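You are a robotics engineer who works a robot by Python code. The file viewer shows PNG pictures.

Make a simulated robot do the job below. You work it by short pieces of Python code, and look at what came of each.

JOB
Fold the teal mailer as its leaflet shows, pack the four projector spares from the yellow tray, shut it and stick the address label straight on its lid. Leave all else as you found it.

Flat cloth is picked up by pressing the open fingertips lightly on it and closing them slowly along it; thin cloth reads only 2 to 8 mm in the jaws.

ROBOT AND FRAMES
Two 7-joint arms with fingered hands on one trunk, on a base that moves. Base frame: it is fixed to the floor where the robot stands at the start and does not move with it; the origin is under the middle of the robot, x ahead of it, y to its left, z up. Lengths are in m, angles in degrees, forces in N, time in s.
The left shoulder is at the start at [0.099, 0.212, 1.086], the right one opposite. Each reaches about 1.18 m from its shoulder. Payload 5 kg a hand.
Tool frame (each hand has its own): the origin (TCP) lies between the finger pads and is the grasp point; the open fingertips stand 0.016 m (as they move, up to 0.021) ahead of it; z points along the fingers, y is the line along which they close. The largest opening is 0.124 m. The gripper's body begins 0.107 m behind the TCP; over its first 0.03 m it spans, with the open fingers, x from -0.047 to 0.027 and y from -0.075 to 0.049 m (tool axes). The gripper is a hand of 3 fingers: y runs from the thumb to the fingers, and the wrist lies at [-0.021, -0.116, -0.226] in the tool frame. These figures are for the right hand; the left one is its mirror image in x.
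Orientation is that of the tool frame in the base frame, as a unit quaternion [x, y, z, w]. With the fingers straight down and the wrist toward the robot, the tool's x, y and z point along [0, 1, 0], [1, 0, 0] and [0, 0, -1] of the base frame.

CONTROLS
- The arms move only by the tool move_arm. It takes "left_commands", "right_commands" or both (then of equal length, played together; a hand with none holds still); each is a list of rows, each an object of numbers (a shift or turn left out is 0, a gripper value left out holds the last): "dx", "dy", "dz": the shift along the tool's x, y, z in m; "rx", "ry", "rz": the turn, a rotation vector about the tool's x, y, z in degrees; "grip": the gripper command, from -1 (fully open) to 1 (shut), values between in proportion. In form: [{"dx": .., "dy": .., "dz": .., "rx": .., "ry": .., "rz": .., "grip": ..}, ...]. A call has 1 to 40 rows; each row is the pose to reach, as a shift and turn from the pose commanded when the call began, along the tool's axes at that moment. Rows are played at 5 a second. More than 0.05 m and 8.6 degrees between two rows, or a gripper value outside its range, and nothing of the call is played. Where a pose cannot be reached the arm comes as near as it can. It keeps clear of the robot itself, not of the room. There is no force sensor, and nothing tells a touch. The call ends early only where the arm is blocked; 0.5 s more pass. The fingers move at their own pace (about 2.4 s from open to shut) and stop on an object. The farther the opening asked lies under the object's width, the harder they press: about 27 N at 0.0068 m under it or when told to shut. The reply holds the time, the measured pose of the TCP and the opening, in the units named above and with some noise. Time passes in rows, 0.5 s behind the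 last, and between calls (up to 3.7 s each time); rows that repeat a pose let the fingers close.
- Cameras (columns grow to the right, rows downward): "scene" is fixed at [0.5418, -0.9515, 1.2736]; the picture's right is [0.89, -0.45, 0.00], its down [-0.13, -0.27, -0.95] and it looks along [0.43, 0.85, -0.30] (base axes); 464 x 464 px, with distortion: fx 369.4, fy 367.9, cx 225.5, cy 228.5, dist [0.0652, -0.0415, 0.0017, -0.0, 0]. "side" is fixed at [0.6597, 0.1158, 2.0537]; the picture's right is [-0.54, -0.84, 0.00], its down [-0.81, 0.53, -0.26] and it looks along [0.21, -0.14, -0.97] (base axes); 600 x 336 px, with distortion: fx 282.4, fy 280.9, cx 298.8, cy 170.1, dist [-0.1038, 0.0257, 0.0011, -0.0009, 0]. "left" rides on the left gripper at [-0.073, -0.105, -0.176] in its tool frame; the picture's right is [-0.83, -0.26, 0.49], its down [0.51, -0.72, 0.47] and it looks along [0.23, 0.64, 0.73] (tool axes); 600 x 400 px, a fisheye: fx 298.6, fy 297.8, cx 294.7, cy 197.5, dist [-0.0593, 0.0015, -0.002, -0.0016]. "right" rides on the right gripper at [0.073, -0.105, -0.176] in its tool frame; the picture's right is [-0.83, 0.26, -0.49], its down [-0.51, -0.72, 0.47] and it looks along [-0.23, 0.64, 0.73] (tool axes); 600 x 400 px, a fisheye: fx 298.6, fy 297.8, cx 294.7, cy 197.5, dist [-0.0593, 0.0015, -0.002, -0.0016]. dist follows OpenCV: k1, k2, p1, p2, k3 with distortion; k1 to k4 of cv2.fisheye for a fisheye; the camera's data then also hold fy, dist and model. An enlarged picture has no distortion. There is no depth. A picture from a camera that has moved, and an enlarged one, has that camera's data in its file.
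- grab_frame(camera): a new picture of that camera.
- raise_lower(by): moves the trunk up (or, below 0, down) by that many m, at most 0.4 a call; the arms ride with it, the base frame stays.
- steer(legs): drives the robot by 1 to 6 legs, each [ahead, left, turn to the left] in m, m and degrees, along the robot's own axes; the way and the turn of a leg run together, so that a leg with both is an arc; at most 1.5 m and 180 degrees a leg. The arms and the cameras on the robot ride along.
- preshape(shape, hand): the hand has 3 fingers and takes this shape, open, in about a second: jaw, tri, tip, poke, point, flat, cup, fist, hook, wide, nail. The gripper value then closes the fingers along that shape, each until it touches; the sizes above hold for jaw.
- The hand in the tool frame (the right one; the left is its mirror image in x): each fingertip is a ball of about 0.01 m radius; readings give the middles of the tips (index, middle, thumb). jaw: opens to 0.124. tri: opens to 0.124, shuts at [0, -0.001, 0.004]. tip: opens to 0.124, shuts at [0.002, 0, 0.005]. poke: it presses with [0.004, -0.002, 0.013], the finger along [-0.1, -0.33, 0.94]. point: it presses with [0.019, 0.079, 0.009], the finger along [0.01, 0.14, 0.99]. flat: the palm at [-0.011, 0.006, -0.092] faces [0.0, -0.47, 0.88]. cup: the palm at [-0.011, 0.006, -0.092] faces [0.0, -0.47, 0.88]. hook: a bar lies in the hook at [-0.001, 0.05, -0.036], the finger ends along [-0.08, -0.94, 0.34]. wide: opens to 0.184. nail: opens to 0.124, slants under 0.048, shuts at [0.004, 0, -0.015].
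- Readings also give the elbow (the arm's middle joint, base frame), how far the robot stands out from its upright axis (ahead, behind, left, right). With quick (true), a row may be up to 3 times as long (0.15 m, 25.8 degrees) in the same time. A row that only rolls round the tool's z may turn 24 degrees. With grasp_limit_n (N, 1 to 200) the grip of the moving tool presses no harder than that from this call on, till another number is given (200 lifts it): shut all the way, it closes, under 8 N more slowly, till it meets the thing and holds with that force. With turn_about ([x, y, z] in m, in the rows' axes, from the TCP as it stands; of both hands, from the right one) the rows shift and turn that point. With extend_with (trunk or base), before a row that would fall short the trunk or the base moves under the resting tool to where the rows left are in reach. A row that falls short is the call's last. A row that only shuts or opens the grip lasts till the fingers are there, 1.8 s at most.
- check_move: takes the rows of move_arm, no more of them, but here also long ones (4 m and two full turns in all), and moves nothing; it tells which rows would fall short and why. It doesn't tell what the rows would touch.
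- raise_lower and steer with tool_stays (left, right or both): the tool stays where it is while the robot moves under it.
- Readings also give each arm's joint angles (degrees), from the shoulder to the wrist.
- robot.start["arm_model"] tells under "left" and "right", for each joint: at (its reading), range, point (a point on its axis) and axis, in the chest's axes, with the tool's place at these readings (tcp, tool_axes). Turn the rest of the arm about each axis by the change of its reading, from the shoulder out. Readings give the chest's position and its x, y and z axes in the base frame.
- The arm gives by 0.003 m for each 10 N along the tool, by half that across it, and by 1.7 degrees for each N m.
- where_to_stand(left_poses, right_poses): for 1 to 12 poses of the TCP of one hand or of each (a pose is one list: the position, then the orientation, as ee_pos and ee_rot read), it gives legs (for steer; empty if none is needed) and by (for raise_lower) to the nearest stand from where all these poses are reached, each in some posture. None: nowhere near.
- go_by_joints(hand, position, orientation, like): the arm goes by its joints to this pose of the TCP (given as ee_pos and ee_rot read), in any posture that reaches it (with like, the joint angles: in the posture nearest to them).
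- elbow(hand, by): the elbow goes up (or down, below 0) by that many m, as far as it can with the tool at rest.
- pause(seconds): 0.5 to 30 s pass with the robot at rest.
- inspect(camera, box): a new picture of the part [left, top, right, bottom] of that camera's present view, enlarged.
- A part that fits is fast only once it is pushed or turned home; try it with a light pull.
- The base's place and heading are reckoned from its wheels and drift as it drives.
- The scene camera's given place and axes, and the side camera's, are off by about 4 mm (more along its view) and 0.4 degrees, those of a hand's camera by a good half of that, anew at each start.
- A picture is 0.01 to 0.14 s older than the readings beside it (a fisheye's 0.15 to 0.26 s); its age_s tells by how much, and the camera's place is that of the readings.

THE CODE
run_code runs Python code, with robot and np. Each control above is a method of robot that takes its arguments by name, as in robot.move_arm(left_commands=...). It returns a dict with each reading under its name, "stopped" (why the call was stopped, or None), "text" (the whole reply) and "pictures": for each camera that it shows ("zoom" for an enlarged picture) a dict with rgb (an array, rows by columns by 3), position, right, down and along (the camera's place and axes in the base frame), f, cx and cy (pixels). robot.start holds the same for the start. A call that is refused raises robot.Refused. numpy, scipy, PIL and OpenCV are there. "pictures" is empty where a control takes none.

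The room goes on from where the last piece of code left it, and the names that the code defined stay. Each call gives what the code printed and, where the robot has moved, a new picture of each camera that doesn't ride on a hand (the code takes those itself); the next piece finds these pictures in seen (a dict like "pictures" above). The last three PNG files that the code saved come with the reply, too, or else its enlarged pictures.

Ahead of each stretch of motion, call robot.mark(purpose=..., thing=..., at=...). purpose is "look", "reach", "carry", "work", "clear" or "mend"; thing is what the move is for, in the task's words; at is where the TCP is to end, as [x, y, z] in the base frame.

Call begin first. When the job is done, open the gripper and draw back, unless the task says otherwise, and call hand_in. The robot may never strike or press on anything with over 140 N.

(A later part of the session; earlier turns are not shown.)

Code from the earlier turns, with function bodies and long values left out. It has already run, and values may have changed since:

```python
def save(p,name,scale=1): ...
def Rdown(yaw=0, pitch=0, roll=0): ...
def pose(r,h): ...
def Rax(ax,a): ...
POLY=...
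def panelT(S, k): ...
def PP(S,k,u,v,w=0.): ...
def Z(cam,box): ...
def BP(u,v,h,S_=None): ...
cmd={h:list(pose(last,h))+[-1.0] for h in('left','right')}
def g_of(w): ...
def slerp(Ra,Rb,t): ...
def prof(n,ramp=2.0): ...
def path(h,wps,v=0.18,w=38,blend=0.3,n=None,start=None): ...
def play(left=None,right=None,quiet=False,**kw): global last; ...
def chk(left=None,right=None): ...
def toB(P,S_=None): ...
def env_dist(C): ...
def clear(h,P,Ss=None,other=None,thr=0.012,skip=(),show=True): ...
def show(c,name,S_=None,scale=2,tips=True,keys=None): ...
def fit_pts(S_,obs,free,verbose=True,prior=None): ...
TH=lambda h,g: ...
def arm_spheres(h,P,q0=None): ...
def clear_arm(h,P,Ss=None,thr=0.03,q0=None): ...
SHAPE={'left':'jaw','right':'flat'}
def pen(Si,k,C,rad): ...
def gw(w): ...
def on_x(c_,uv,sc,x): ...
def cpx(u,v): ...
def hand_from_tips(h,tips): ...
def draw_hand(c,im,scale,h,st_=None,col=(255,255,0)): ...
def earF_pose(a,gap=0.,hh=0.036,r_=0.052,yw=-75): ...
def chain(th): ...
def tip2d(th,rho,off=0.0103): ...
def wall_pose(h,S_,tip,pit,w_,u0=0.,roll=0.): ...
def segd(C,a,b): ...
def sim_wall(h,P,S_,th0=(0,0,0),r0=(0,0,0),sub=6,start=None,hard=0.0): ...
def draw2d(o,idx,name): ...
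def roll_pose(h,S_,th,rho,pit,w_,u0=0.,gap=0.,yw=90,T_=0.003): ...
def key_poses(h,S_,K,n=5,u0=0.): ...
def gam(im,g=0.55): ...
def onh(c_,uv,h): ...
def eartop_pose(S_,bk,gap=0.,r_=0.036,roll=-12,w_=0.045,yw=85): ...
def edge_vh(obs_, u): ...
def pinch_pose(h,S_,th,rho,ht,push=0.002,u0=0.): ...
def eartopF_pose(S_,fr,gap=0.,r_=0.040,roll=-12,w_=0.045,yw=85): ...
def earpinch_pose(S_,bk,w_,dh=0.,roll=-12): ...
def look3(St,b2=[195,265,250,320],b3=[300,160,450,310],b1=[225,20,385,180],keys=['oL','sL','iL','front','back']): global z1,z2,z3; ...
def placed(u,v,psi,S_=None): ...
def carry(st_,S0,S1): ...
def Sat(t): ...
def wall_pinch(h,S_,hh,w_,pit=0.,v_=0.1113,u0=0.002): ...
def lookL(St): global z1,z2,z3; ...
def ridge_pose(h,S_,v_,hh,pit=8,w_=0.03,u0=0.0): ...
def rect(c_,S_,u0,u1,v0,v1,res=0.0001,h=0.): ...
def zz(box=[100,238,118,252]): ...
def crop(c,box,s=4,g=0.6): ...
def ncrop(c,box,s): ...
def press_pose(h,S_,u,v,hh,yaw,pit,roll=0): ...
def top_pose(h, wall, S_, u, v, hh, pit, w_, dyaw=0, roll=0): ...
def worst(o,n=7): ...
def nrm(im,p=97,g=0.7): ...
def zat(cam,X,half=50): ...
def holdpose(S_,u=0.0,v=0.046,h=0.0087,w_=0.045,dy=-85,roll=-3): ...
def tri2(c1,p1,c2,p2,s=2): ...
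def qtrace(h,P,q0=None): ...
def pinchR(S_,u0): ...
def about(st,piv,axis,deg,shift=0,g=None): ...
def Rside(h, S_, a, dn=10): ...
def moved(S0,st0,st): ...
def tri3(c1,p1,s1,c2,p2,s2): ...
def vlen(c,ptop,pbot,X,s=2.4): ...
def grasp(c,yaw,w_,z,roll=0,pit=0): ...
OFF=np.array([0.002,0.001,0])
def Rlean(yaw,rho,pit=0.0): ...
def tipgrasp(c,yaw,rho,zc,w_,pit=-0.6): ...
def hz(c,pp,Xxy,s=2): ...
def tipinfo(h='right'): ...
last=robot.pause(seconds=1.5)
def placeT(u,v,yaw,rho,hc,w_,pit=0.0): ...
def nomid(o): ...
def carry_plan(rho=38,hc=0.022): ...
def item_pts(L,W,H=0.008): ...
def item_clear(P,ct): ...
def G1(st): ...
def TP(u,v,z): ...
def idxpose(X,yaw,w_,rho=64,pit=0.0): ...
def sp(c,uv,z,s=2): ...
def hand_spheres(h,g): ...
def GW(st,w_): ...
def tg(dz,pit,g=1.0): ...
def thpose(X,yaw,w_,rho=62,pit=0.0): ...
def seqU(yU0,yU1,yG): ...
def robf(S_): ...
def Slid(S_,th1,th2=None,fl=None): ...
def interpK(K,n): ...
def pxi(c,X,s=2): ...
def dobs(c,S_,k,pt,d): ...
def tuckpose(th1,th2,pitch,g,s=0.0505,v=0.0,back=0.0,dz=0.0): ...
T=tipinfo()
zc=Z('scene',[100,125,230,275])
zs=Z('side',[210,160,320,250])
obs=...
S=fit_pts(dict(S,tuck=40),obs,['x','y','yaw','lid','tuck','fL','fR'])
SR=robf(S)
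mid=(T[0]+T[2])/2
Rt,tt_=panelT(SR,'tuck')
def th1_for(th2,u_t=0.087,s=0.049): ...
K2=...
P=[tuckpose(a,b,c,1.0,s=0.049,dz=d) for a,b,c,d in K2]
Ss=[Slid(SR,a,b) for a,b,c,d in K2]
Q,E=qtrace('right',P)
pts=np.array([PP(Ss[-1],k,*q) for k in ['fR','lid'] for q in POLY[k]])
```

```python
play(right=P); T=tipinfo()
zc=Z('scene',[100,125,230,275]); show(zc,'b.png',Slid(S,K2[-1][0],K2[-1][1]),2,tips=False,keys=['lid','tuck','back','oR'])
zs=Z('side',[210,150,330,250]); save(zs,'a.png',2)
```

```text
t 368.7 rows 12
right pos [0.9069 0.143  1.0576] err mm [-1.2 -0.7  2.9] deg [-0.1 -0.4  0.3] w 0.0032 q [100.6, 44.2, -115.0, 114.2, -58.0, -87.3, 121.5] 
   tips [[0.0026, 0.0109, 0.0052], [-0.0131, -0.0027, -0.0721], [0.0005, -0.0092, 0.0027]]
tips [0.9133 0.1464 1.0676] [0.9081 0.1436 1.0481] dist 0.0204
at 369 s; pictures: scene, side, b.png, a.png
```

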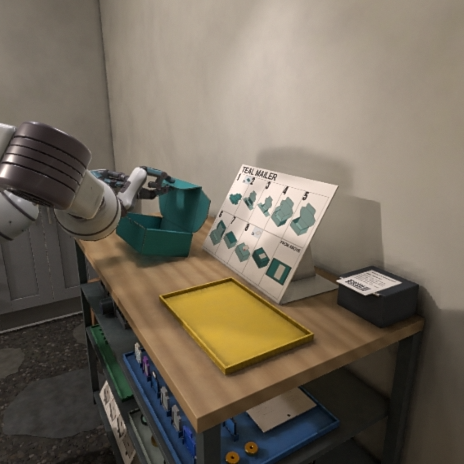

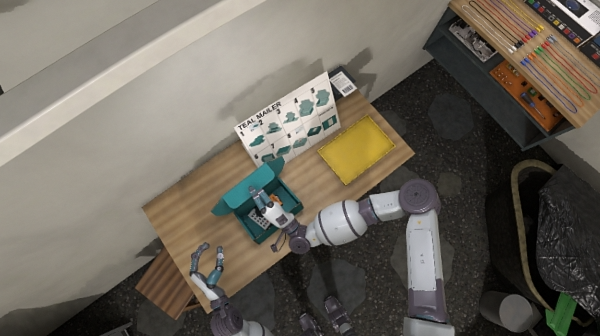

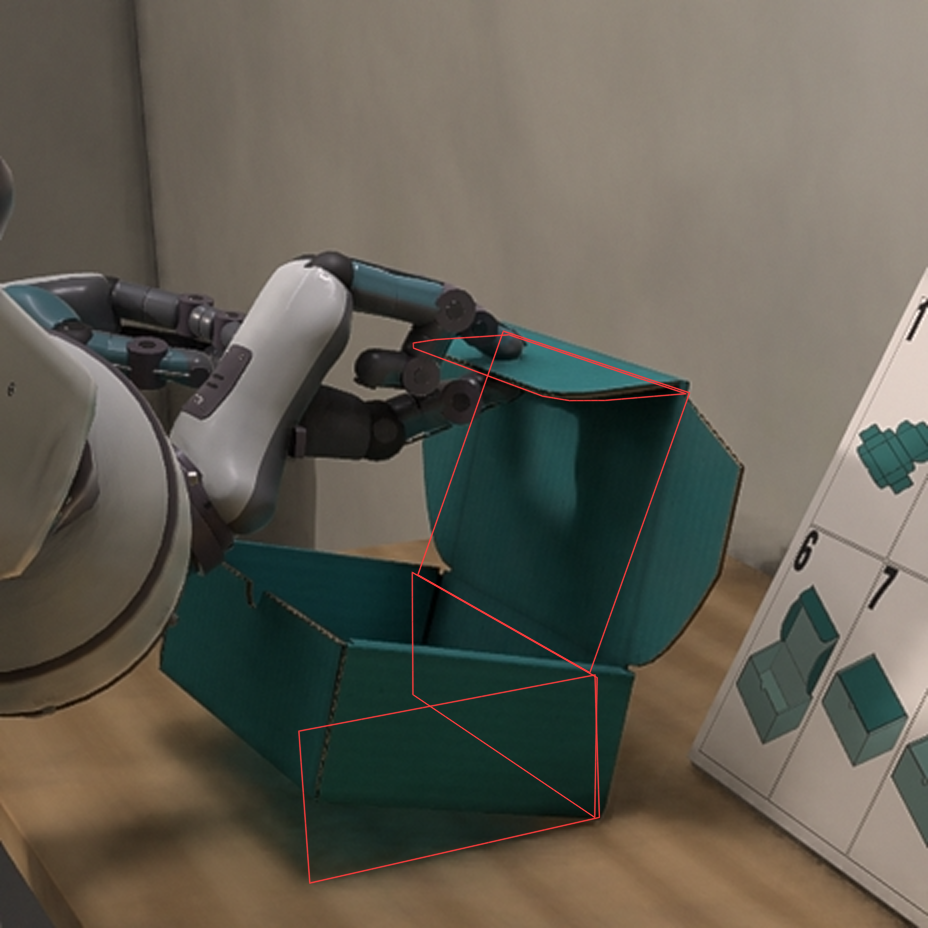

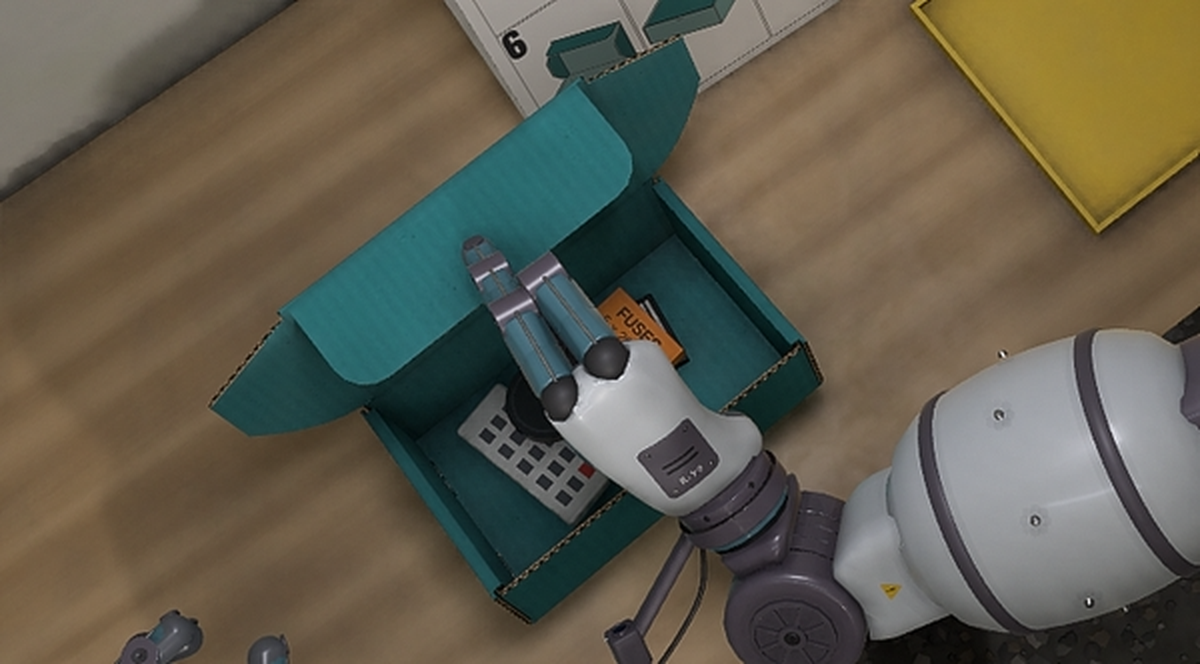

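```python
obs=[(zc,2,(315,800),'base',(-0.0758,-0.1166,-0.002)),(zc,2,(606,816),'base',(0.0758,-0.1166,-0.002)),(zc,2,(688,381),'lid',(0.2908,-0.1047,-0.002)),(zc,2,(744,467),'fR',(0.2618,-0.1675,-0.002)),(zc,2,(634,672),'oR',(0.0748,-0.1888,-0.002)),(zc,2,(349,648),'oR',(-0.0748,-0.1888,-0.002)),
 (zs,2,(491,597),'oL',(-0.0748,0.1888,-0.002)),(zs,2,(808,337),'oR',(-0.0748,-0.1888,-0.002)),(zs,2,(360,410),'oL',(0.0748,0.1888,-0.002)),(zs,2,(662,179),'oR',(0.0748,-0.1888,-0.002)),
 (zs,2,(682,35),'fR',(0.2618,-0.1675,-0.001)),(zs,2,(209,404),'fL',(0.2618,0.1675,-0.001)),(zs,2,(579,77),'lid',(0.2908,-0.1047,-0.002)),(zs,2,(277,311),'lid',(0.2908,0.1047,-0.002)),
 (zs,2,(615,200),'tuck',(0.357,-0.0775,-0.002)),(zs,2,(386,378),'tuck',(0.357,0.0775,-0.002)),(zc,2,(545,394),'tuck',(0.357,-0.0775,-0.001))]
St=fit_pts(dict(S,tuck=100,pit=-13,lid=0),obs,['x','y','z','pit','yaw','lid','tuck']); StR=robf(St)
show(zc,'b.png',St,2,tips=True,keys=['lid','tuck','back','oR','fR','front','oL'])
show(zs,'a.png',St,2,tips=True,keys=['lid','tuck','back','oR','fR','fL','front','oL'])
mid=(T[0]+T[2])/2; Rt,tt_=panelT(StR,'tuck'); print('pinch on tuck',(mid-tt_)@Rt-np.array([0.2908,0,0]))
pr_,Rr_=pose(last,'right')[:2]
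print(worst(clear('right',[(pr_,Rr_,g_of(0.003))],StR,thr=0.03,skip=('tuck',),show=False),10))
Bp=PP(St,'base',0.0758,0,-0.002); print('pivot',Bp)
```

```text
{'x': 0.8278, 'y': 0.136, 'z': 0.8735, 'pit': -15.1, 'yaw': 6.0, 'lid': 3.1, 'tuck': 108.0} res mm [1.  1.3 0.9 0.6 0.6 2.5 1.1 4.7 0.4 4.  1.9 0.9 0.8 0.2 1.5 3.2 2.8]
pinch on tuck [ 0.0494 -0.0005  0.0004]

pivot [0.9001 0.1436 0.8518]
at 369 s; pictures: b.png, a.png
```

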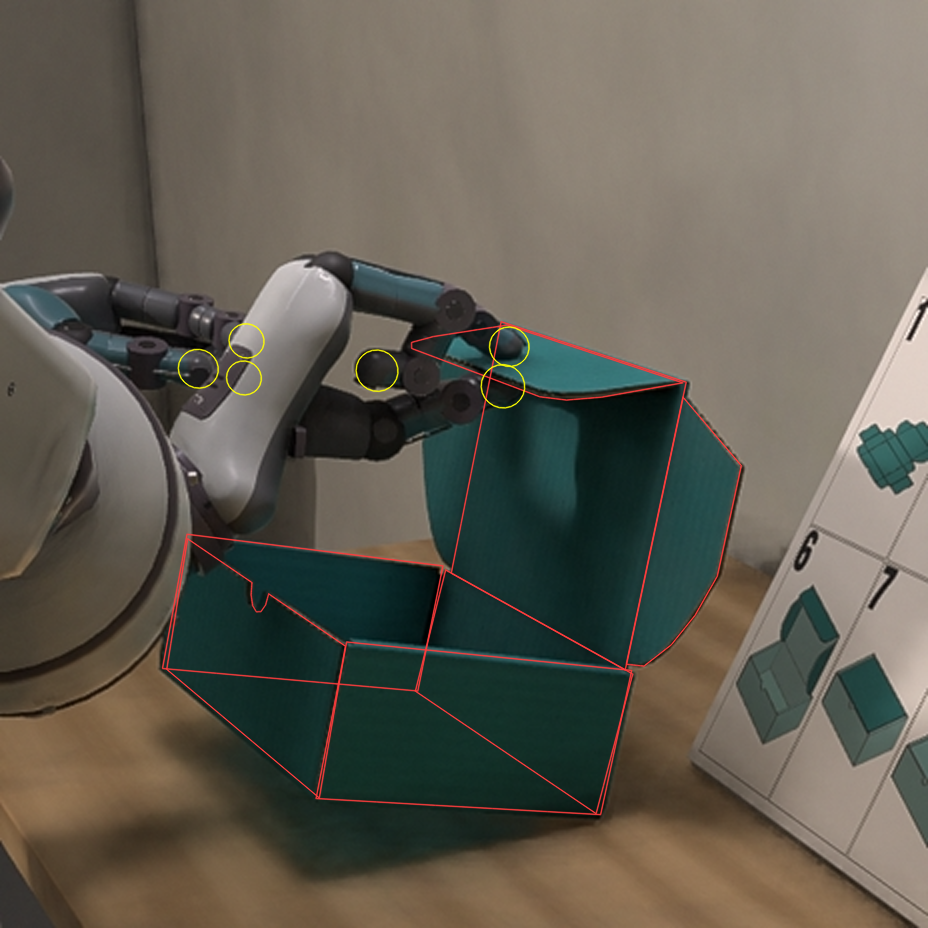

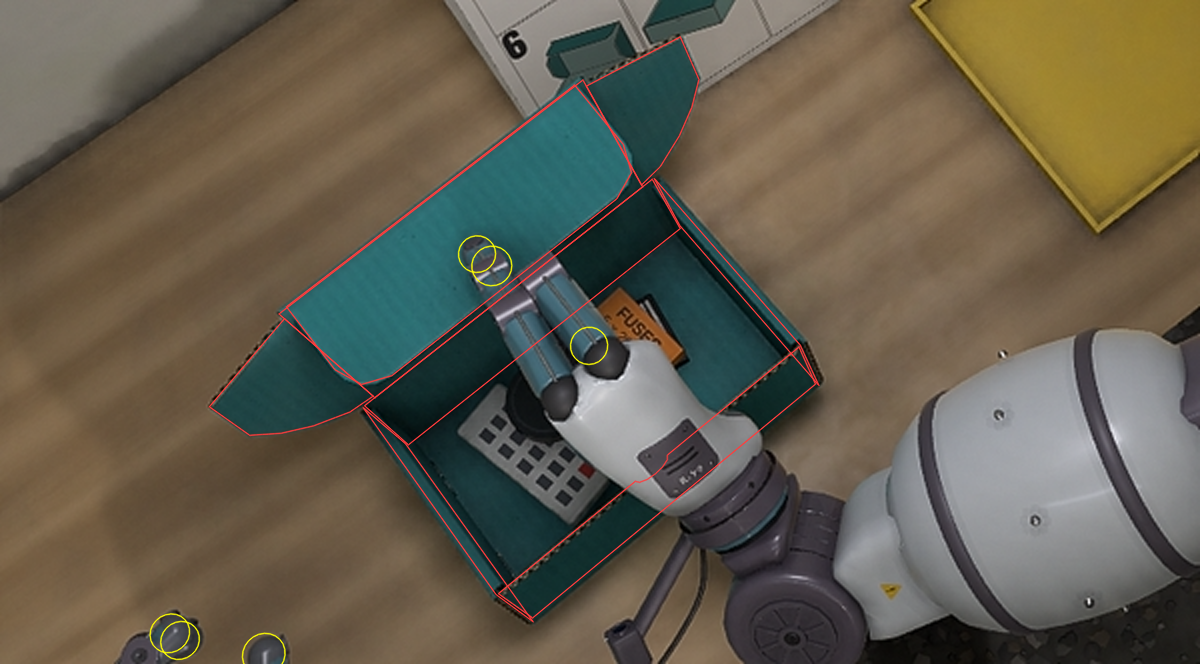

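```python
def Stilt(beta,th1,th2):
    T_=Slid(StR,th1,th2); T_['tilt']=Rax([0,-1,0],-beta); T_['pit']=-beta
    Bq=PP(StR,'base',0.0758,0,-0.002); T_['O']=np.array(T_['O'])+Bq-PP(T_,'base',0.0758,0,-0.002); return T_
def tp2(beta,th1,th2,pitch,g,dz=0.0,s=0.0494):
    X=PP(Stilt(beta,th1,th2),'tuck',0.2908+s,0,-0.001); R=Rdown(SR['yaw'],pitch,0)
    return (X-R@np.array([0.0013,-0.0011,0.0046])+np.array([0,0,dz]),R,g)
print(tp2(15.1,0.2,108,81,1)[0]-cmd['right'][0], Stilt(0,0,0)['O'])
A_=np.array([15.1,0.2,108,81,-0.0045]); B_=np.array([0,-2.4,65,66,-0.001])
P=[]
for s in prof(9):
    k=A_+(B_-A_)*s; P.append(tp2(k[0],k[1],k[2],k[3],1.0,k[4]))
print(np.round([toB(s[0],SR) for s in [cmd['right']]+P],4))
robot.mark(purpose='work',thing='front tuck of the mailer lid (ease it back, box down flat)',at=[float(x) for x in P[-1][0]])
play(right=P); T=tipinfo()
S0=Stilt(0,-2.4,65); S0['O']=S0['O']-np.r_[OFF[:2],0]
zc=Z('scene',[100,125,230,275]); show(zc,'b.png',S0,2,tips=False,keys=['lid','tuck','back','oR'])
```

```text
[-0.0017  0.      0.0063] [0.8267 0.1367 0.8538]
[[ 0.0826 -0.0013  0.2019]
 [ 0.0776 -0.0011  0.2066]
 [ 0.0712 -0.001   0.2124]
 [ 0.0649 -0.001   0.2179]
 [ 0.0589 -0.001   0.2231]
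 [ 0.053  -0.001   0.2281]
 [ 0.0474 -0.001   0.2328]
 [ 0.042  -0.001   0.2373]
 [ 0.0381 -0.0009  0.2404]
 [ 0.0369 -0.0009  0.2414]]
t 371.0 rows 9
right pos [0.8636 0.1386 1.0933] err mm [ 1.1 -0.5 -0.9] deg [ 0.1 -0.   0.1] w 0.0033 q [107.1, 50.6, -112.8, 129.2, -38.1, -81.6, 111.2] 
   tips [[0.0041, 0.0078, 0.0041], [-0.0131, -0.0027, -0.0721], [0.0002, -0.0103, 0.0037]]
tips [0.87   0.1434 1.0988] [0.8628 0.1387 1.0824] dist 0.0185
at 371 s; pictures: scene, side, b.png
```

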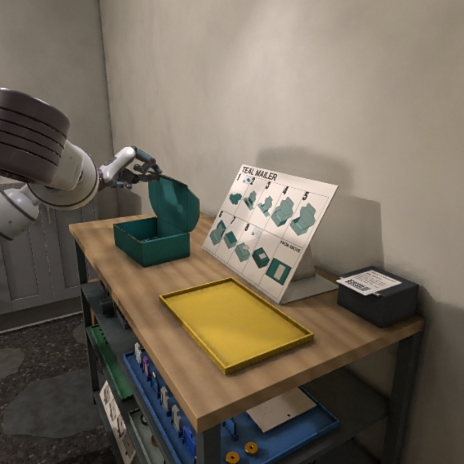

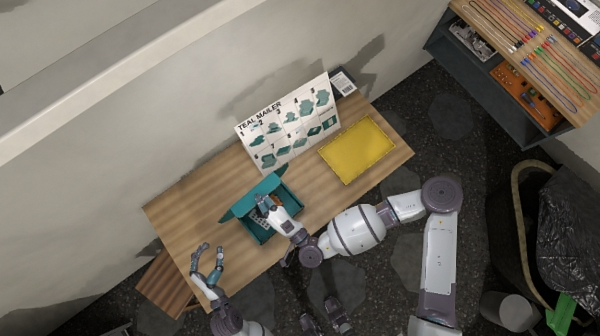

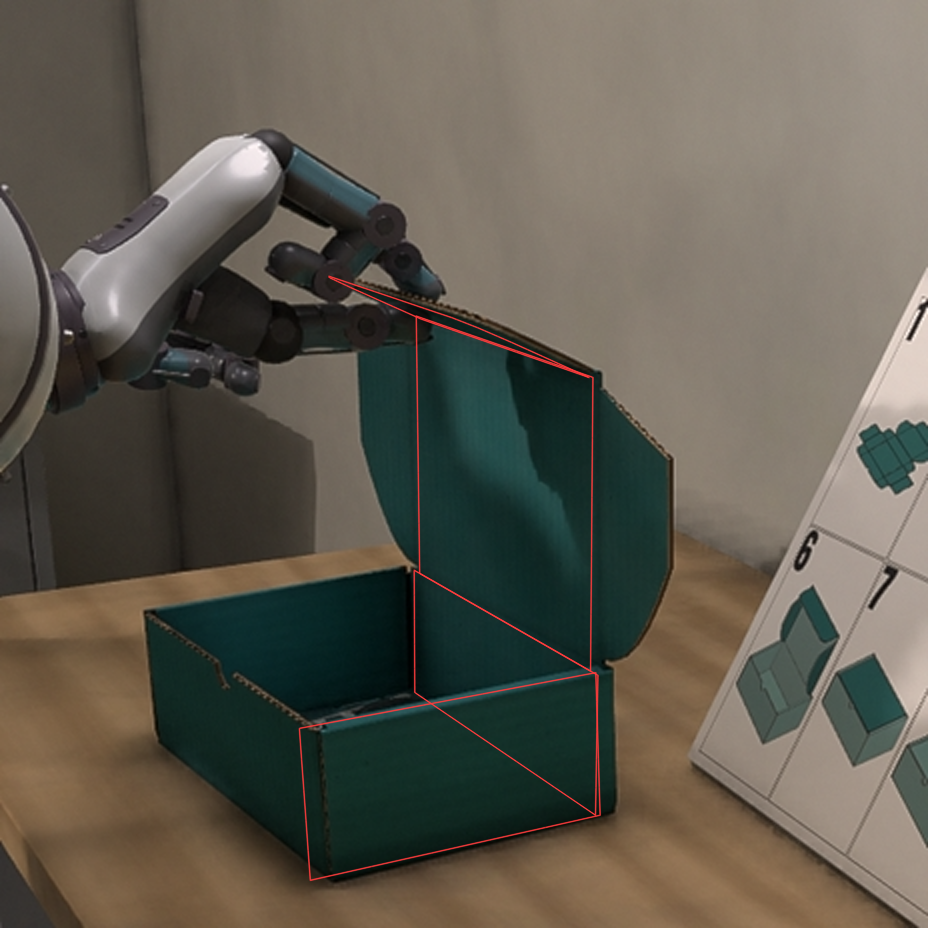

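```python
p0,R0,_=cmd['right']
robot.mark(purpose='clear',thing='front tuck of the mailer lid',at=[float(x) for x in p0])
play(right=[(p0,R0,g_of(0.04))]); T=tipinfo()
zc=Z('scene',[100,125,230,275]); save(zc,'b.png',2)
zs=Z('side',[210,150,330,250]); save(zs,'a.png',2)
```

```text
t 372.9 rows 1
right pos [0.8636 0.1385 1.0934] err mm [ 1.1 -0.6 -0.8] deg [ 0.  -0.1  0. ] w 0.0372 q [107.1, 50.6, -112.8, 129.1, -38.2, -81.6, 111.2] 
   tips [[0.0007, 0.0288, 0.0053], [-0.0128, -0.0034, -0.0574], [-0.0007, -0.0307, 0.0047]]
tips [0.88   0.141  1.1176] [0.8556 0.1369 1.0634] dist 0.0595
at 373 s; pictures: scene, side, b.png, a.png
```

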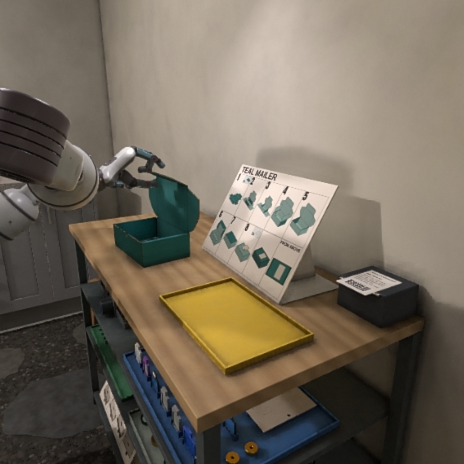

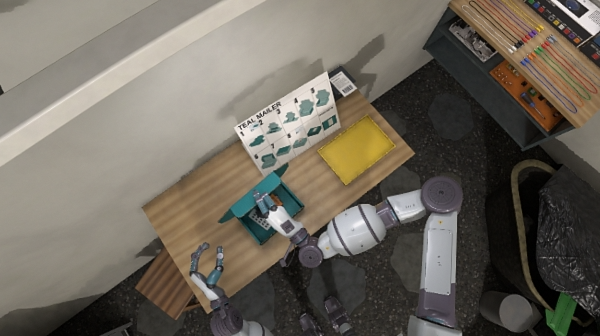

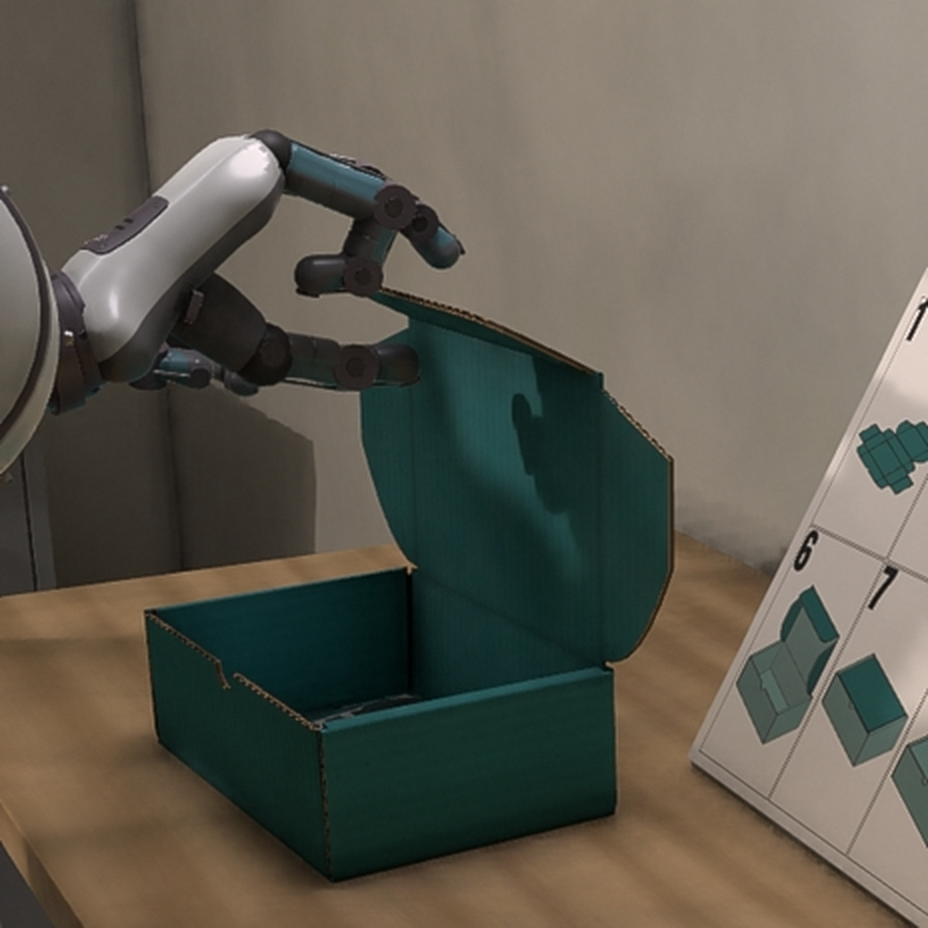

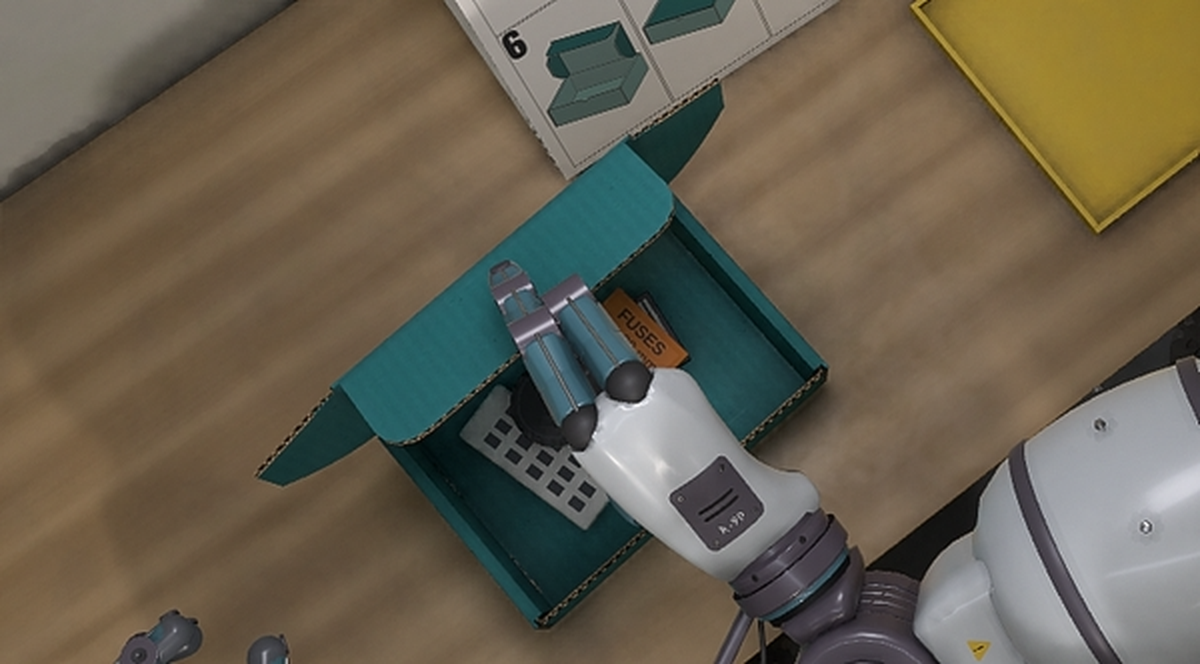

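```python
obs=[(zc,2,(332,881),'base',(-0.0758,-0.1166,-0.002)),(zc,2,(616,813),'base',(0.0758,-0.1166,-0.002)),(zc,2,(603,373),'lid',(0.2908,-0.1047,-0.002)),(zc,2,(674,458),'fR',(0.2618,-0.1675,-0.002)),(zc,2,(613,670),'oR',(0.0748,-0.1888,-0.002)),(zc,2,(325,733),'oR',(-0.0748,-0.1888,-0.002)),(zc,2,(144,611),'oL',(-0.0748,0.1888,-0.002)),
 (zs,2,(535,630),'oL',(-0.0748,0.1888,-0.002)),(zs,2,(829,366),'oR',(-0.0748,-0.1888,-0.002)),
 (zs,2,(719,79),'fR',(0.2618,-0.1675,-0.001)),(zs,2,(256,474),'fL',(0.2618,0.1675,-0.001)),(zs,2,(627,138),'lid',(0.2908,-0.1047,-0.002)),(zs,2,(331,386),'lid',(0.2908,0.1047,-0.002)),
 (zs,2,(657,234),'tuck',(0.357,-0.0775,-0.002)),(zs,2,(425,430),'tuck',(0.357,0.0775,-0.002)),(zc,2,(480,320),'tuck',(0.357,-0.0775,-0.001))]
S_=dict(S,tuck=60,lid=0); S_.pop('tilt',None); S_.pop('pit',None)
S=fit_pts(S_,obs,['x','y','yaw','lid','tuck','fL','fR']); SR=robf(S)
show(zc,'b.png',S,2,tips=True,keys=['lid','tuck','back','oR','fR','fL','front','oL'])
show(zs,'a.png',S,2,tips=True,keys=['lid','tuck','back','oR','fR','fL','front','oL'])
```

```text
{'x': 0.8281, 'y': 0.1335, 'yaw': 8.4, 'lid': 1.4, 'tuck': 64.7, 'fL': 1.2, 'fR': 0.3} res mm [2.7 1.9 2.1 1.6 1.3 1.4 0.8 2.6 2.  1.6 0.5 1.9 0.7 0.4 2.1 9. ]
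at 373 s; pictures: b.png, a.png
```

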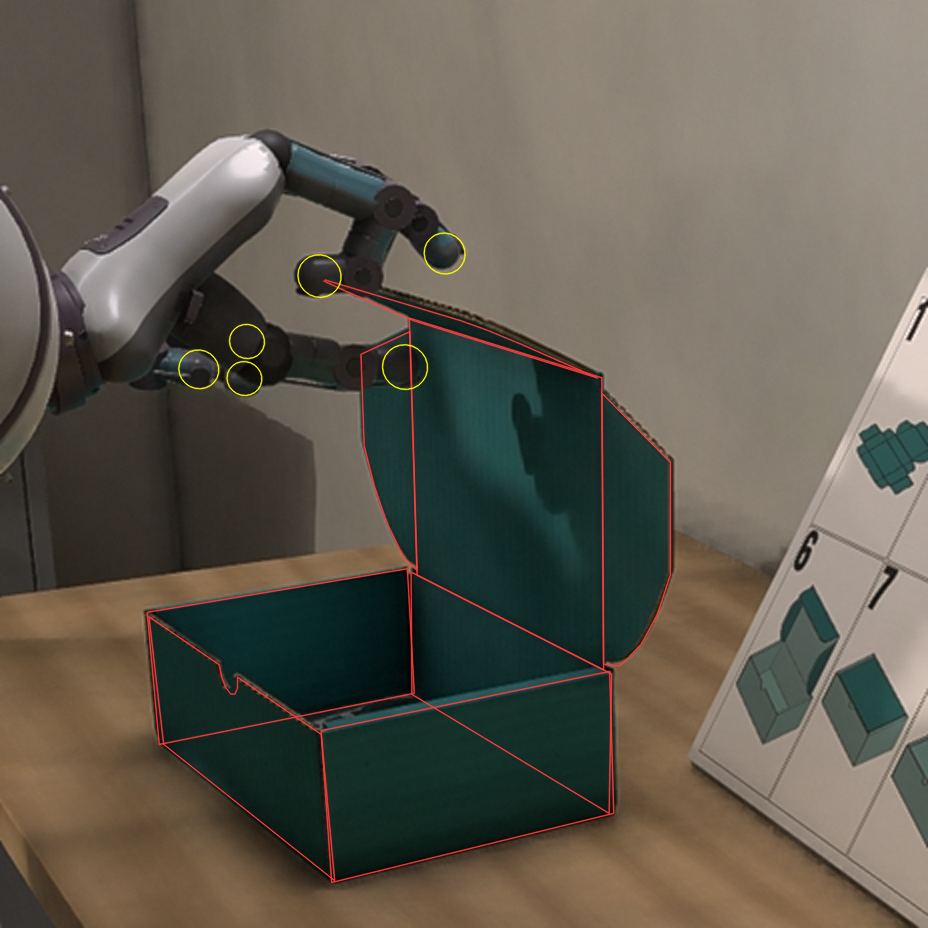

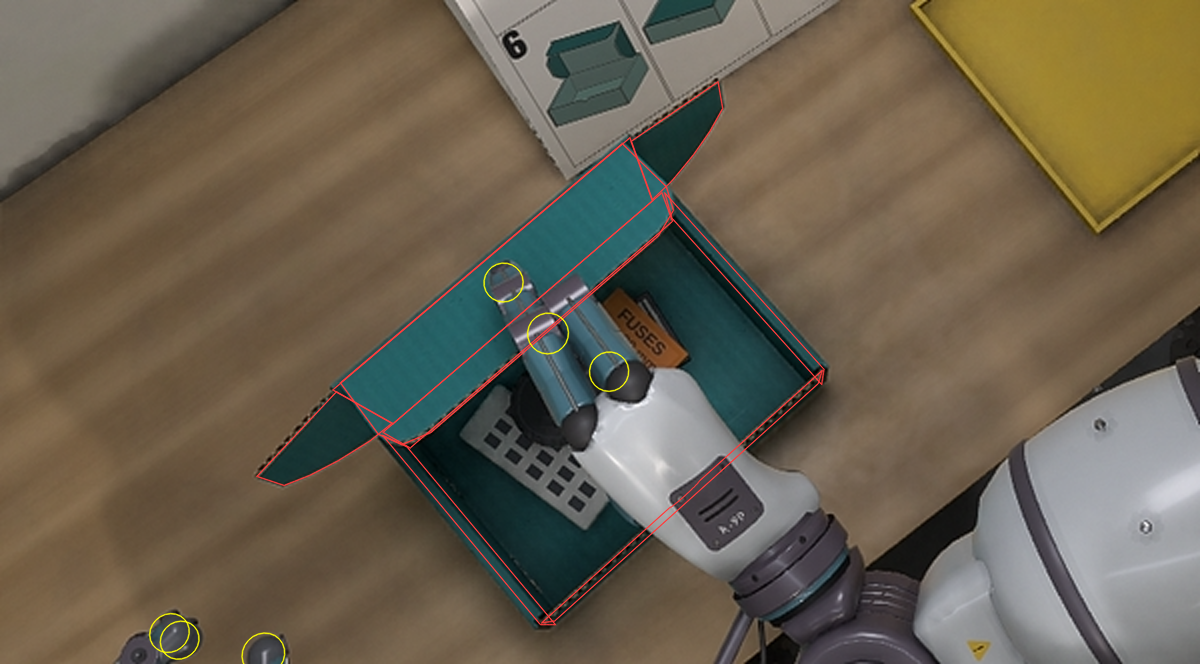

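```python
def flappose(h,th1,phi,a,g,r=0.106,d=0.050,dn=12,back=0.0,dz=0.0,S_=None):
    S_=S_ or SR; sg=1 if h=='left' else -1
    T_=Slid(S_,th1,None,phi); X=PP(T_,'fL' if sg>0 else 'fR',0.1461+r,sg*(0.1047+d),-0.001); R=Rside(h,S_,a,dn)
    return (X-R@np.array([-0.0013*sg,-0.0008,0.0044+back])+np.array([0,0,dz]),R,g)
SHAPE_old=dict(SHAPE); SHAPE['left']='tip'
th10=S['lid']-(90-S['back']); print(th10)
KF=[(th10,0,28),(th10,12,33),(th10,28,41),(th10,46,50),(th10,64,58),(th10,82,64),(th10,96,67),(th10,101,67)]+[(t,101,67) for t in (10,20,30,40,50,54)]
PF={h:[flappose(h,a,b,c,g_of(0.003)) for a,b,c in KF] for h in ('left','right')}; Ss=[Slid(SR,a,None,min(b,97)) for a,b,c in KF]
for h,o in (('left','right'),('right','left')):
    print(h,worst(clear(h,PF[h],Ss,other=PF[o],thr=0.03,skip=('fL','fR'),show=False),12))
    print('   ',worst({k:v for k,v in clear(h,PF[h],Ss,thr=0.01,show=False).items() if k[0] in('fL','fR')},8))
p0,R0,g0=cmd['right']
gO=g_of(0.036)
wR=[(p0-R0[:,2]*0.05+np.array([0,-0.005,-0.012]),R0,gO),(BP(-0.04,-0.15,0.215,SR),slerp(R0,Rside('right',SR,28,12),0.6),gO),flappose('right',th10,0,28,gO,back=0.06),flappose('right',th10,0,28,gO)]
PR=path('right',wR,v=0.2,w=42,blend=0.35)
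stL=(cmd['left'][0],cmd['left'][1],-1.0)
PL=path('left',[flappose('left',th10,0,28,gO,back=0.06),flappose('left',th10,0,28,gO)],v=0.2,w=42,blend=0.35,n=len(PR),start=stL)
print(len(PR)); 
for h,P_,O_ in (('left',PL,PR),('right',PR,PL)):
    print(h,worst(clear(h,P_,SR,other=O_,thr=0.03,show=False),10))
    Q,E=qtrace(h,P_+PF[h]); print(np.round(Q[[0,len(P_)//3,2*len(P_)//3,len(P_)-1,len(P_)+3,len(P_)+7,-1]]),E.max(), np.round(np.abs(np.diff(Q[:len(P_)],axis=0)).max(0)))
```

```text
-1.4577068876173247
left tuck/th1 4@13, oL/mid2 5@13, sL/mid2 7@13, front/mid2 8@13, eFL/mid2 9@13, tuck/th2 9@13, iL/idxT 10@13, sL/idxT 10@13, iL/mid2 10@13, oL/idxT 12@13, sL/idx3 12@13, oL/idx3 12@13
    fL/idxT -4@7, fL/thT -2@6, fL/idx3 1@0, fL/th3 3@6, fL/idx2 4@0
right tuck/th1 4@13, oR/mid2 5@13, sR/mid2 7@13, front/mid2 8@13, eFR/mid2 9@13, tuck/th2 9@13, iR/idxT 10@13, sR/idxT 10@13, iR/mid2 11@13, oR/idxT 12@13, sR/idx3 12@13, oR/idx3 12@13
    fR/idxT -4@7, fR/thT -2@6, fR/idx3 1@0, fR/th3 3@6, fR/idx2 4@0
15
left fL/idxT 13@13, fL/thT 14@14, fL/idx3 18@13, fL/idx2 21@14, fL/th3 25@14, fL/mid2 28@14
[[ 18.  -4.   2. 132.  14. -45.  71.]
 [ 22.  -1.   1. 130.  16. -48.  70.]
 [ 25.   1.   0. 128.  19. -51.  70.]
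 [ 29.  -2.  -4. 122.  15. -50.  69.]
 [ 21. -16. -13. 127. -29. -46.  90.]
 [ 26. -12. -30. 119. -65. -64. 123.]
 [ 16.  -7. -35. 119. -73. -62. 136.]] 1.1059785137711949e-05 [1. 2. 2. 2. 2. 1. 0.]
right fR/idxT 12@13, tuck/idxT 14@0, fR/thT 14@14, fR/idx3 17@14, fR/idx2 20@14, tuck/idx3 20@0, tuck/thT 23@0, fR/th3 26@14, tuck/idx2 26@0, fR/mid2 28@14
[[ 107.   52. -113.  132.  -39.  -83.  110.]
 [ 108.   74. -111.  134.  -34.  -52.  144.]
 [  57.   76.  -51.  114.  -22.   -8.  165.]
 [  68.   67.  -61.  103.   -6.   -1.  160.]
 [  49.   64.  -44.  120.  -13.  -36.  161.]
 [  47.   52.  -45.  127.  -21.  -66.  157.]
 [  28.   50.  -38.  128.  -35.  -60.  161.]] 7.085792917762475e-05 [26.  5. 29.  6. 11. 10.  9.]
at 373 s; pictures: none, as the robot has not moved
```

```python
KF=[(th10,0,28),(th10,12,33),(th10,28,41),(th10,46,50),(th10,64,58),(th10,82,64),(th10,96,67),(th10,101,67)]+[(t,101,67) for t in (10,20,30,40,47,52)]
PF={h:[flappose(h,a,b,c,g_of(0.003)) for a,b,c in KF] for h in ('left','right')}
chk(left=PL+PF['left'],right=PR+PF['right'])
AL=arm_spheres('left',PL+PF['left'],None); AR=arm_spheres('right',PR+PF['right'],None)
print([round(((np.linalg.norm(a[0][:,None]-b[0][None],axis=-1)-a[1][:,None]-b[1][None]).min())*1000) for a,b in zip(AL,AR)])
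clear_arm('left',PL+PF['left'],SR); clear_arm('right',PR+PF['right'],SR)
```

```text
every row is in reach
left fingertips at the last pose, as now bent (base frame): [[0.789, 0.247, 0.959], [0.783, 0.249, 0.936], [0.773, 0.199, 0.951]]
right fingertips at the last pose, as now bent (base frame): [[0.824, 0.01, 0.95], [0.753, 0.005, 0.949], [0.792, 0.061, 0.95]]
[342, 356, 386, 417, 448, 479, 510, 537, 562, 582, 599, 615, 594, 554, 540, 540, 497, 425, 344, 263, 190, 144, 138, 140, 141, 142, 142, 142, 141]
left arm: 
right arm:
at 373 s; pictures: scene, side
```

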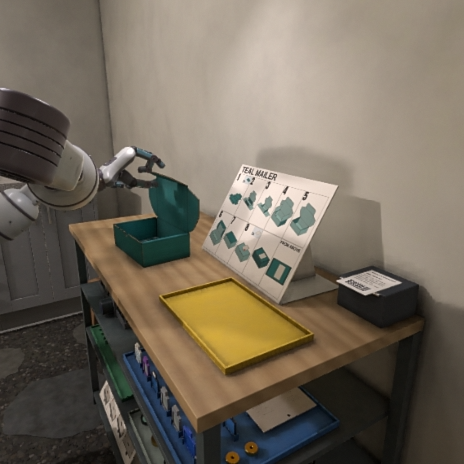

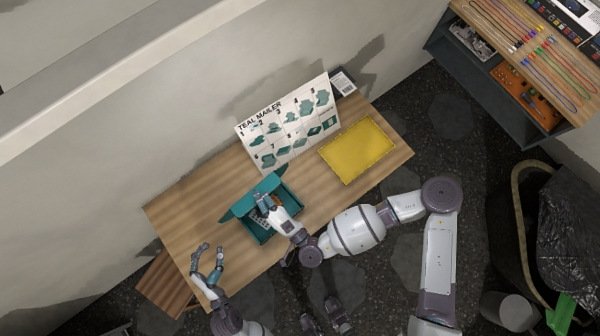

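```python
robot.mark(purpose='reach',thing='side flaps of the mailer lid',at=[float(x) for x in PL[-1][0]])
last=robot.preshape(shape='tip',hand='left'); SHAPE['left']='tip'; cmd['left'][2]=-1.0
play(left=PL,right=PR,grasp_limit_n=12)
TL=tipinfo('left'); TR=tipinfo('right')
for h,T_,k in (('left',TL,'fL'),('right',TR,'fR')):
    Rt,tt_=panelT(SR,k); print(h,[np.round((t_-tt_)@Rt-np.array([0.1461,0.1047*(1 if h=='left' else -1),0]),4) for t_ in (T_[0],T_[2])])
zc=Z('scene',[100,125,230,275]); save(zc,'b.png',2)
zs=Z('side',[200,150,340,260]); show(zs,'a.png',S,2,keys=['lid','fR','fL'])
```

```text
t 378.1 rows 15
left pos [0.8848 0.302  1.0314] err mm [ 0.1 -1.5  1.8] deg [-0.   0.1 -0.2] w 0.0337 q [31.6, 12.2, -13.3, 122.2, 8.7, -46.4, 89.7] 
   tips [[-0.0025, 0.0263, 0.005], [0.0126, -0.0035, -0.0565], [-0.0001, -0.0288, 0.0043]]
right pos [ 0.9327 -0.0123  1.0298] err mm [ 1.4 -1.   0.2] deg [-0.1 -0.3 -0.1] w 0.0343 q [68.0, 66.7, -61.2, 103.0, -20.0, -0.5, 173.3] 
   tips [[0.0011, 0.0282, 0.0061], [-0.0128, -0.0034, -0.0574], [-0.0005, -0.0286, 0.0039]]
tips [0.9092 0.3132 1.0328] [0.8641 0.2816 1.0307] dist 0.0552
tips [ 0.9613 -0.0159  1.0298] [0.907  0.0008 1.0283] dist 0.0569
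left [array([ 0.1094,  0.06  , -0.0264]), array([0.106 , 0.0363, 0.0233])]
right [array([ 0.1065, -0.0632, -0.029 ]), array([ 0.1038, -0.039 ,  0.0224])]
at 378 s; pictures: scene, side, b.png, a.png
```

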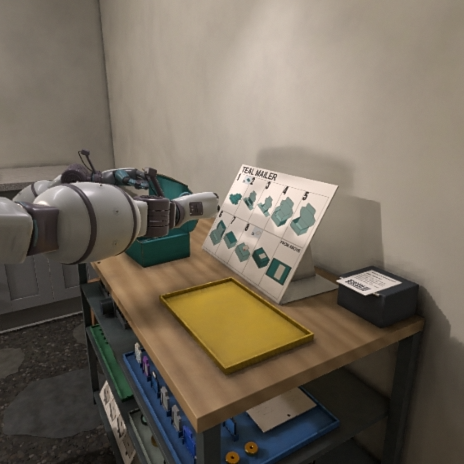

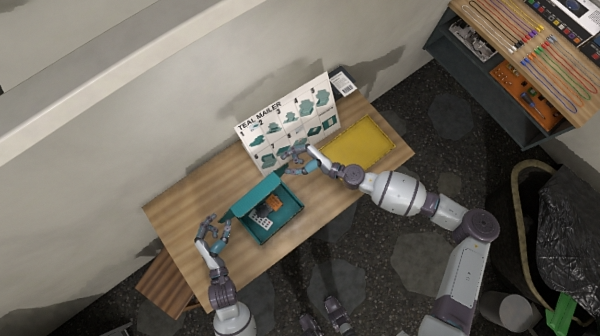

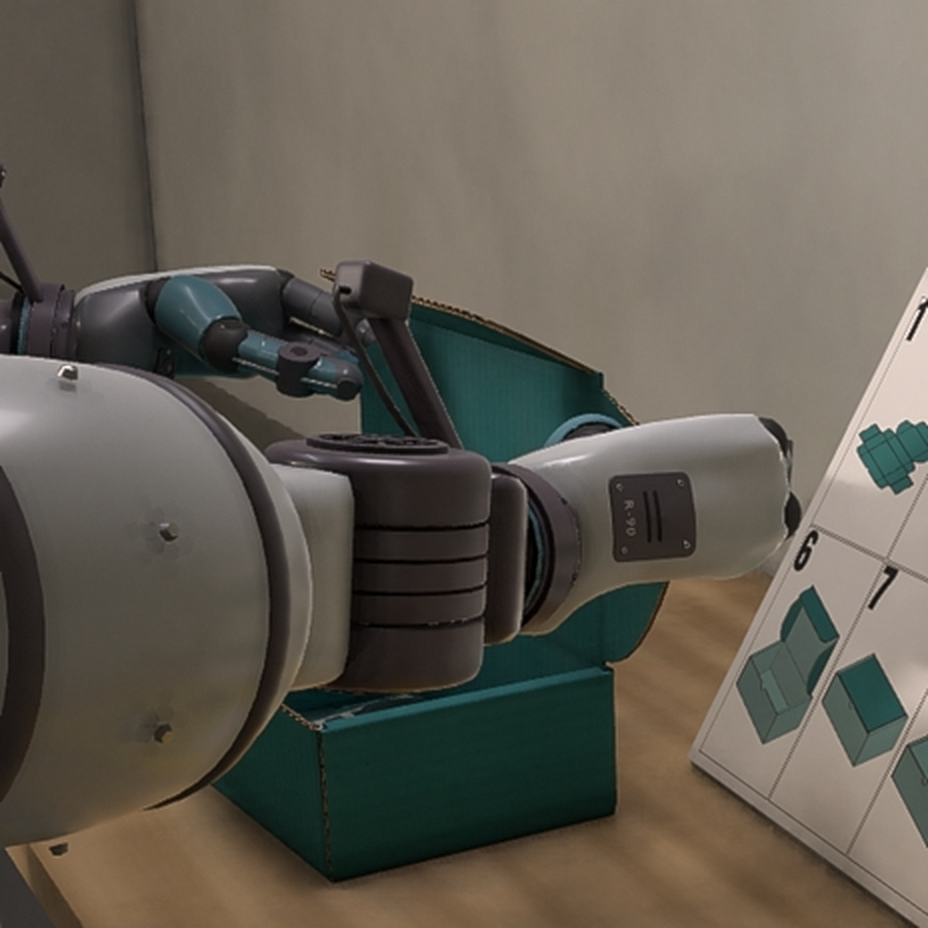

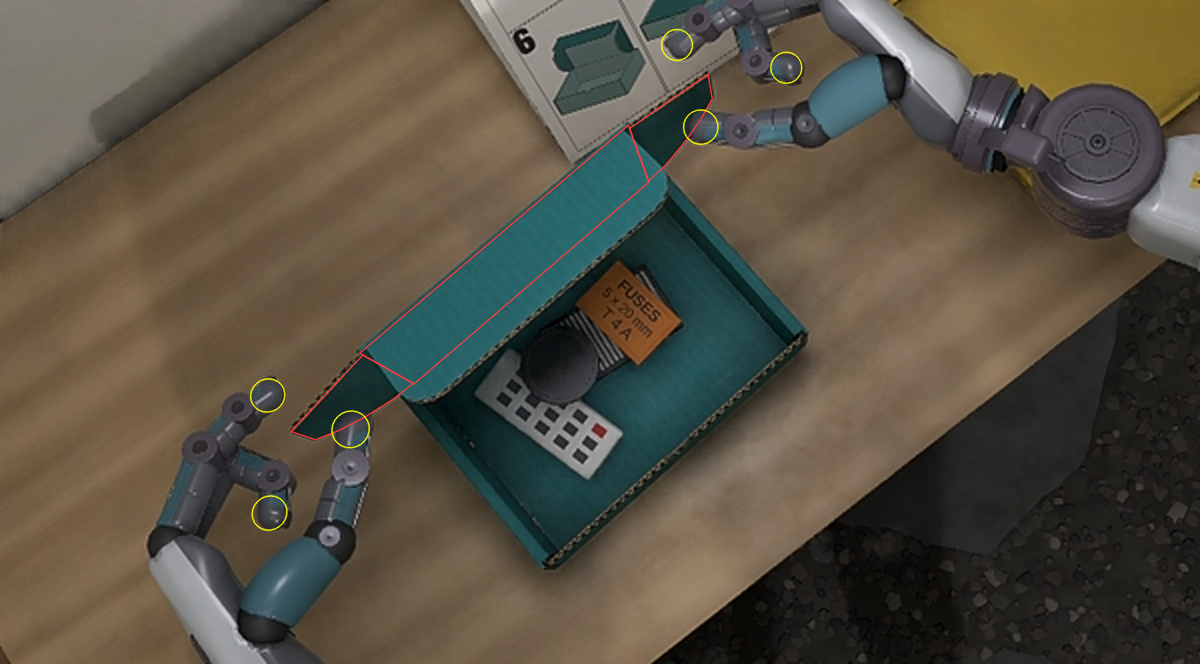

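```python
robot.mark(purpose='work',thing='side flaps of the mailer lid (fold them in)',at=[float(x) for x in PF['left'][7][0]])
play(left=[G1(cmd['left'])],right=[G1(cmd['right'])],grasp_limit_n=8)
TL=tipinfo('left'); TR=tipinfo('right')
zs=Z('side',[200,150,340,260]); show(zs,'a.png',S,2,keys=['lid','fR','fL','front','oR','oL'])
```

```text
t 380.9 rows 1
left pos [0.8847 0.3024 1.0312] err mm [-0.  -1.1  1.6] deg [-0.1  0.2 -0.3] w 0.0018 q [31.6, 12.3, -13.3, 122.2, 8.9, -46.4, 89.7] 
   tips [[-0.004, 0.0079, 0.005], [0.0132, -0.004, -0.0678], [-0.0003, -0.0107, 0.003]]
right pos [ 0.933  -0.0111  1.0298] err mm [1.7 0.2 0.2] deg [-0.1 -0.2  0.2] w 0.0 q [68.2, 66.7, -61.5, 102.9, -20.0, -0.4, 173.3] 
   tips [[0.0046, 0.0032, 0.0041], [-0.0126, -0.0036, -0.0697], [0.0012, -0.0155, 0.0042]]
tips [0.8945 0.3024 1.034 ] [0.8778 0.2937 1.0309] dist 0.0191
tips [ 0.9377 -0.0075  1.0335] [ 0.9198 -0.0018  1.03  ] dist 0.019
at 381 s; pictures: scene, side, a.png
```

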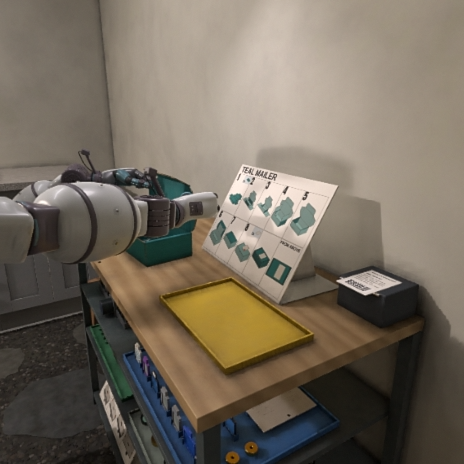

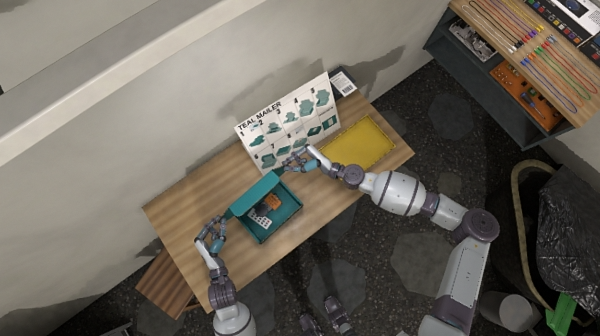

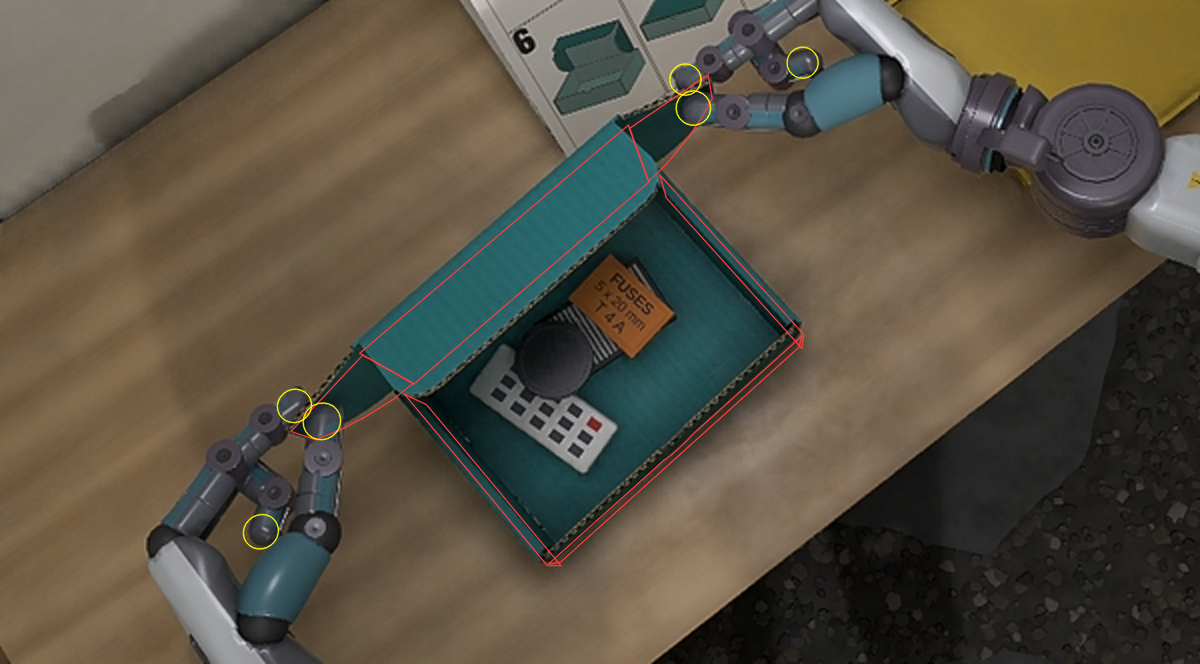

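```python
obs=[(zs,2,(539,563),'oL',(-0.0748,0.1888,-0.002)),(zs,2,(803,323),'oR',(-0.0748,-0.1888,-0.002)),(zs,2,(618,117),'lid',(0.2908,-0.1047,-0.002)),(zs,2,(353,346),'lid',(0.2908,0.1047,-0.002))]
S1=fit_pts(S,obs,['x','y','yaw','lid']); S1R=robf(S1)
for h,T_ in (('left',TL),('right',TR)):
    sg=1 if h=='left' else -1
    Rt,tt_=panelT(S1R,'lid'); q=((T_[0]+T_[2])/2-tt_)@Rt-np.array([0.1461,0.1047*sg,-0.001]); print(h,q,'d',np.hypot(q[1],q[2]),'phi',np.degrees(np.arctan2(q[2],sg*q[1])))
show(zs,'a.png',dict(S1,fL=8,fR=12),2,keys=['lid','fR','fL','front','oR','oL'])
```

```text
{'x': 0.8331, 'y': 0.1342, 'yaw': 9.0, 'lid': 1.6} res mm [1.9 2.2 0.6 0.6]
left [0.1084 0.0482 0.0042] d 0.04836109347752273 phi 4.953062335884554
right [ 0.1076 -0.0481  0.0093] d 0.04895098317510344 phi 10.900676461986244
at 381 s; pictures: a.png
```

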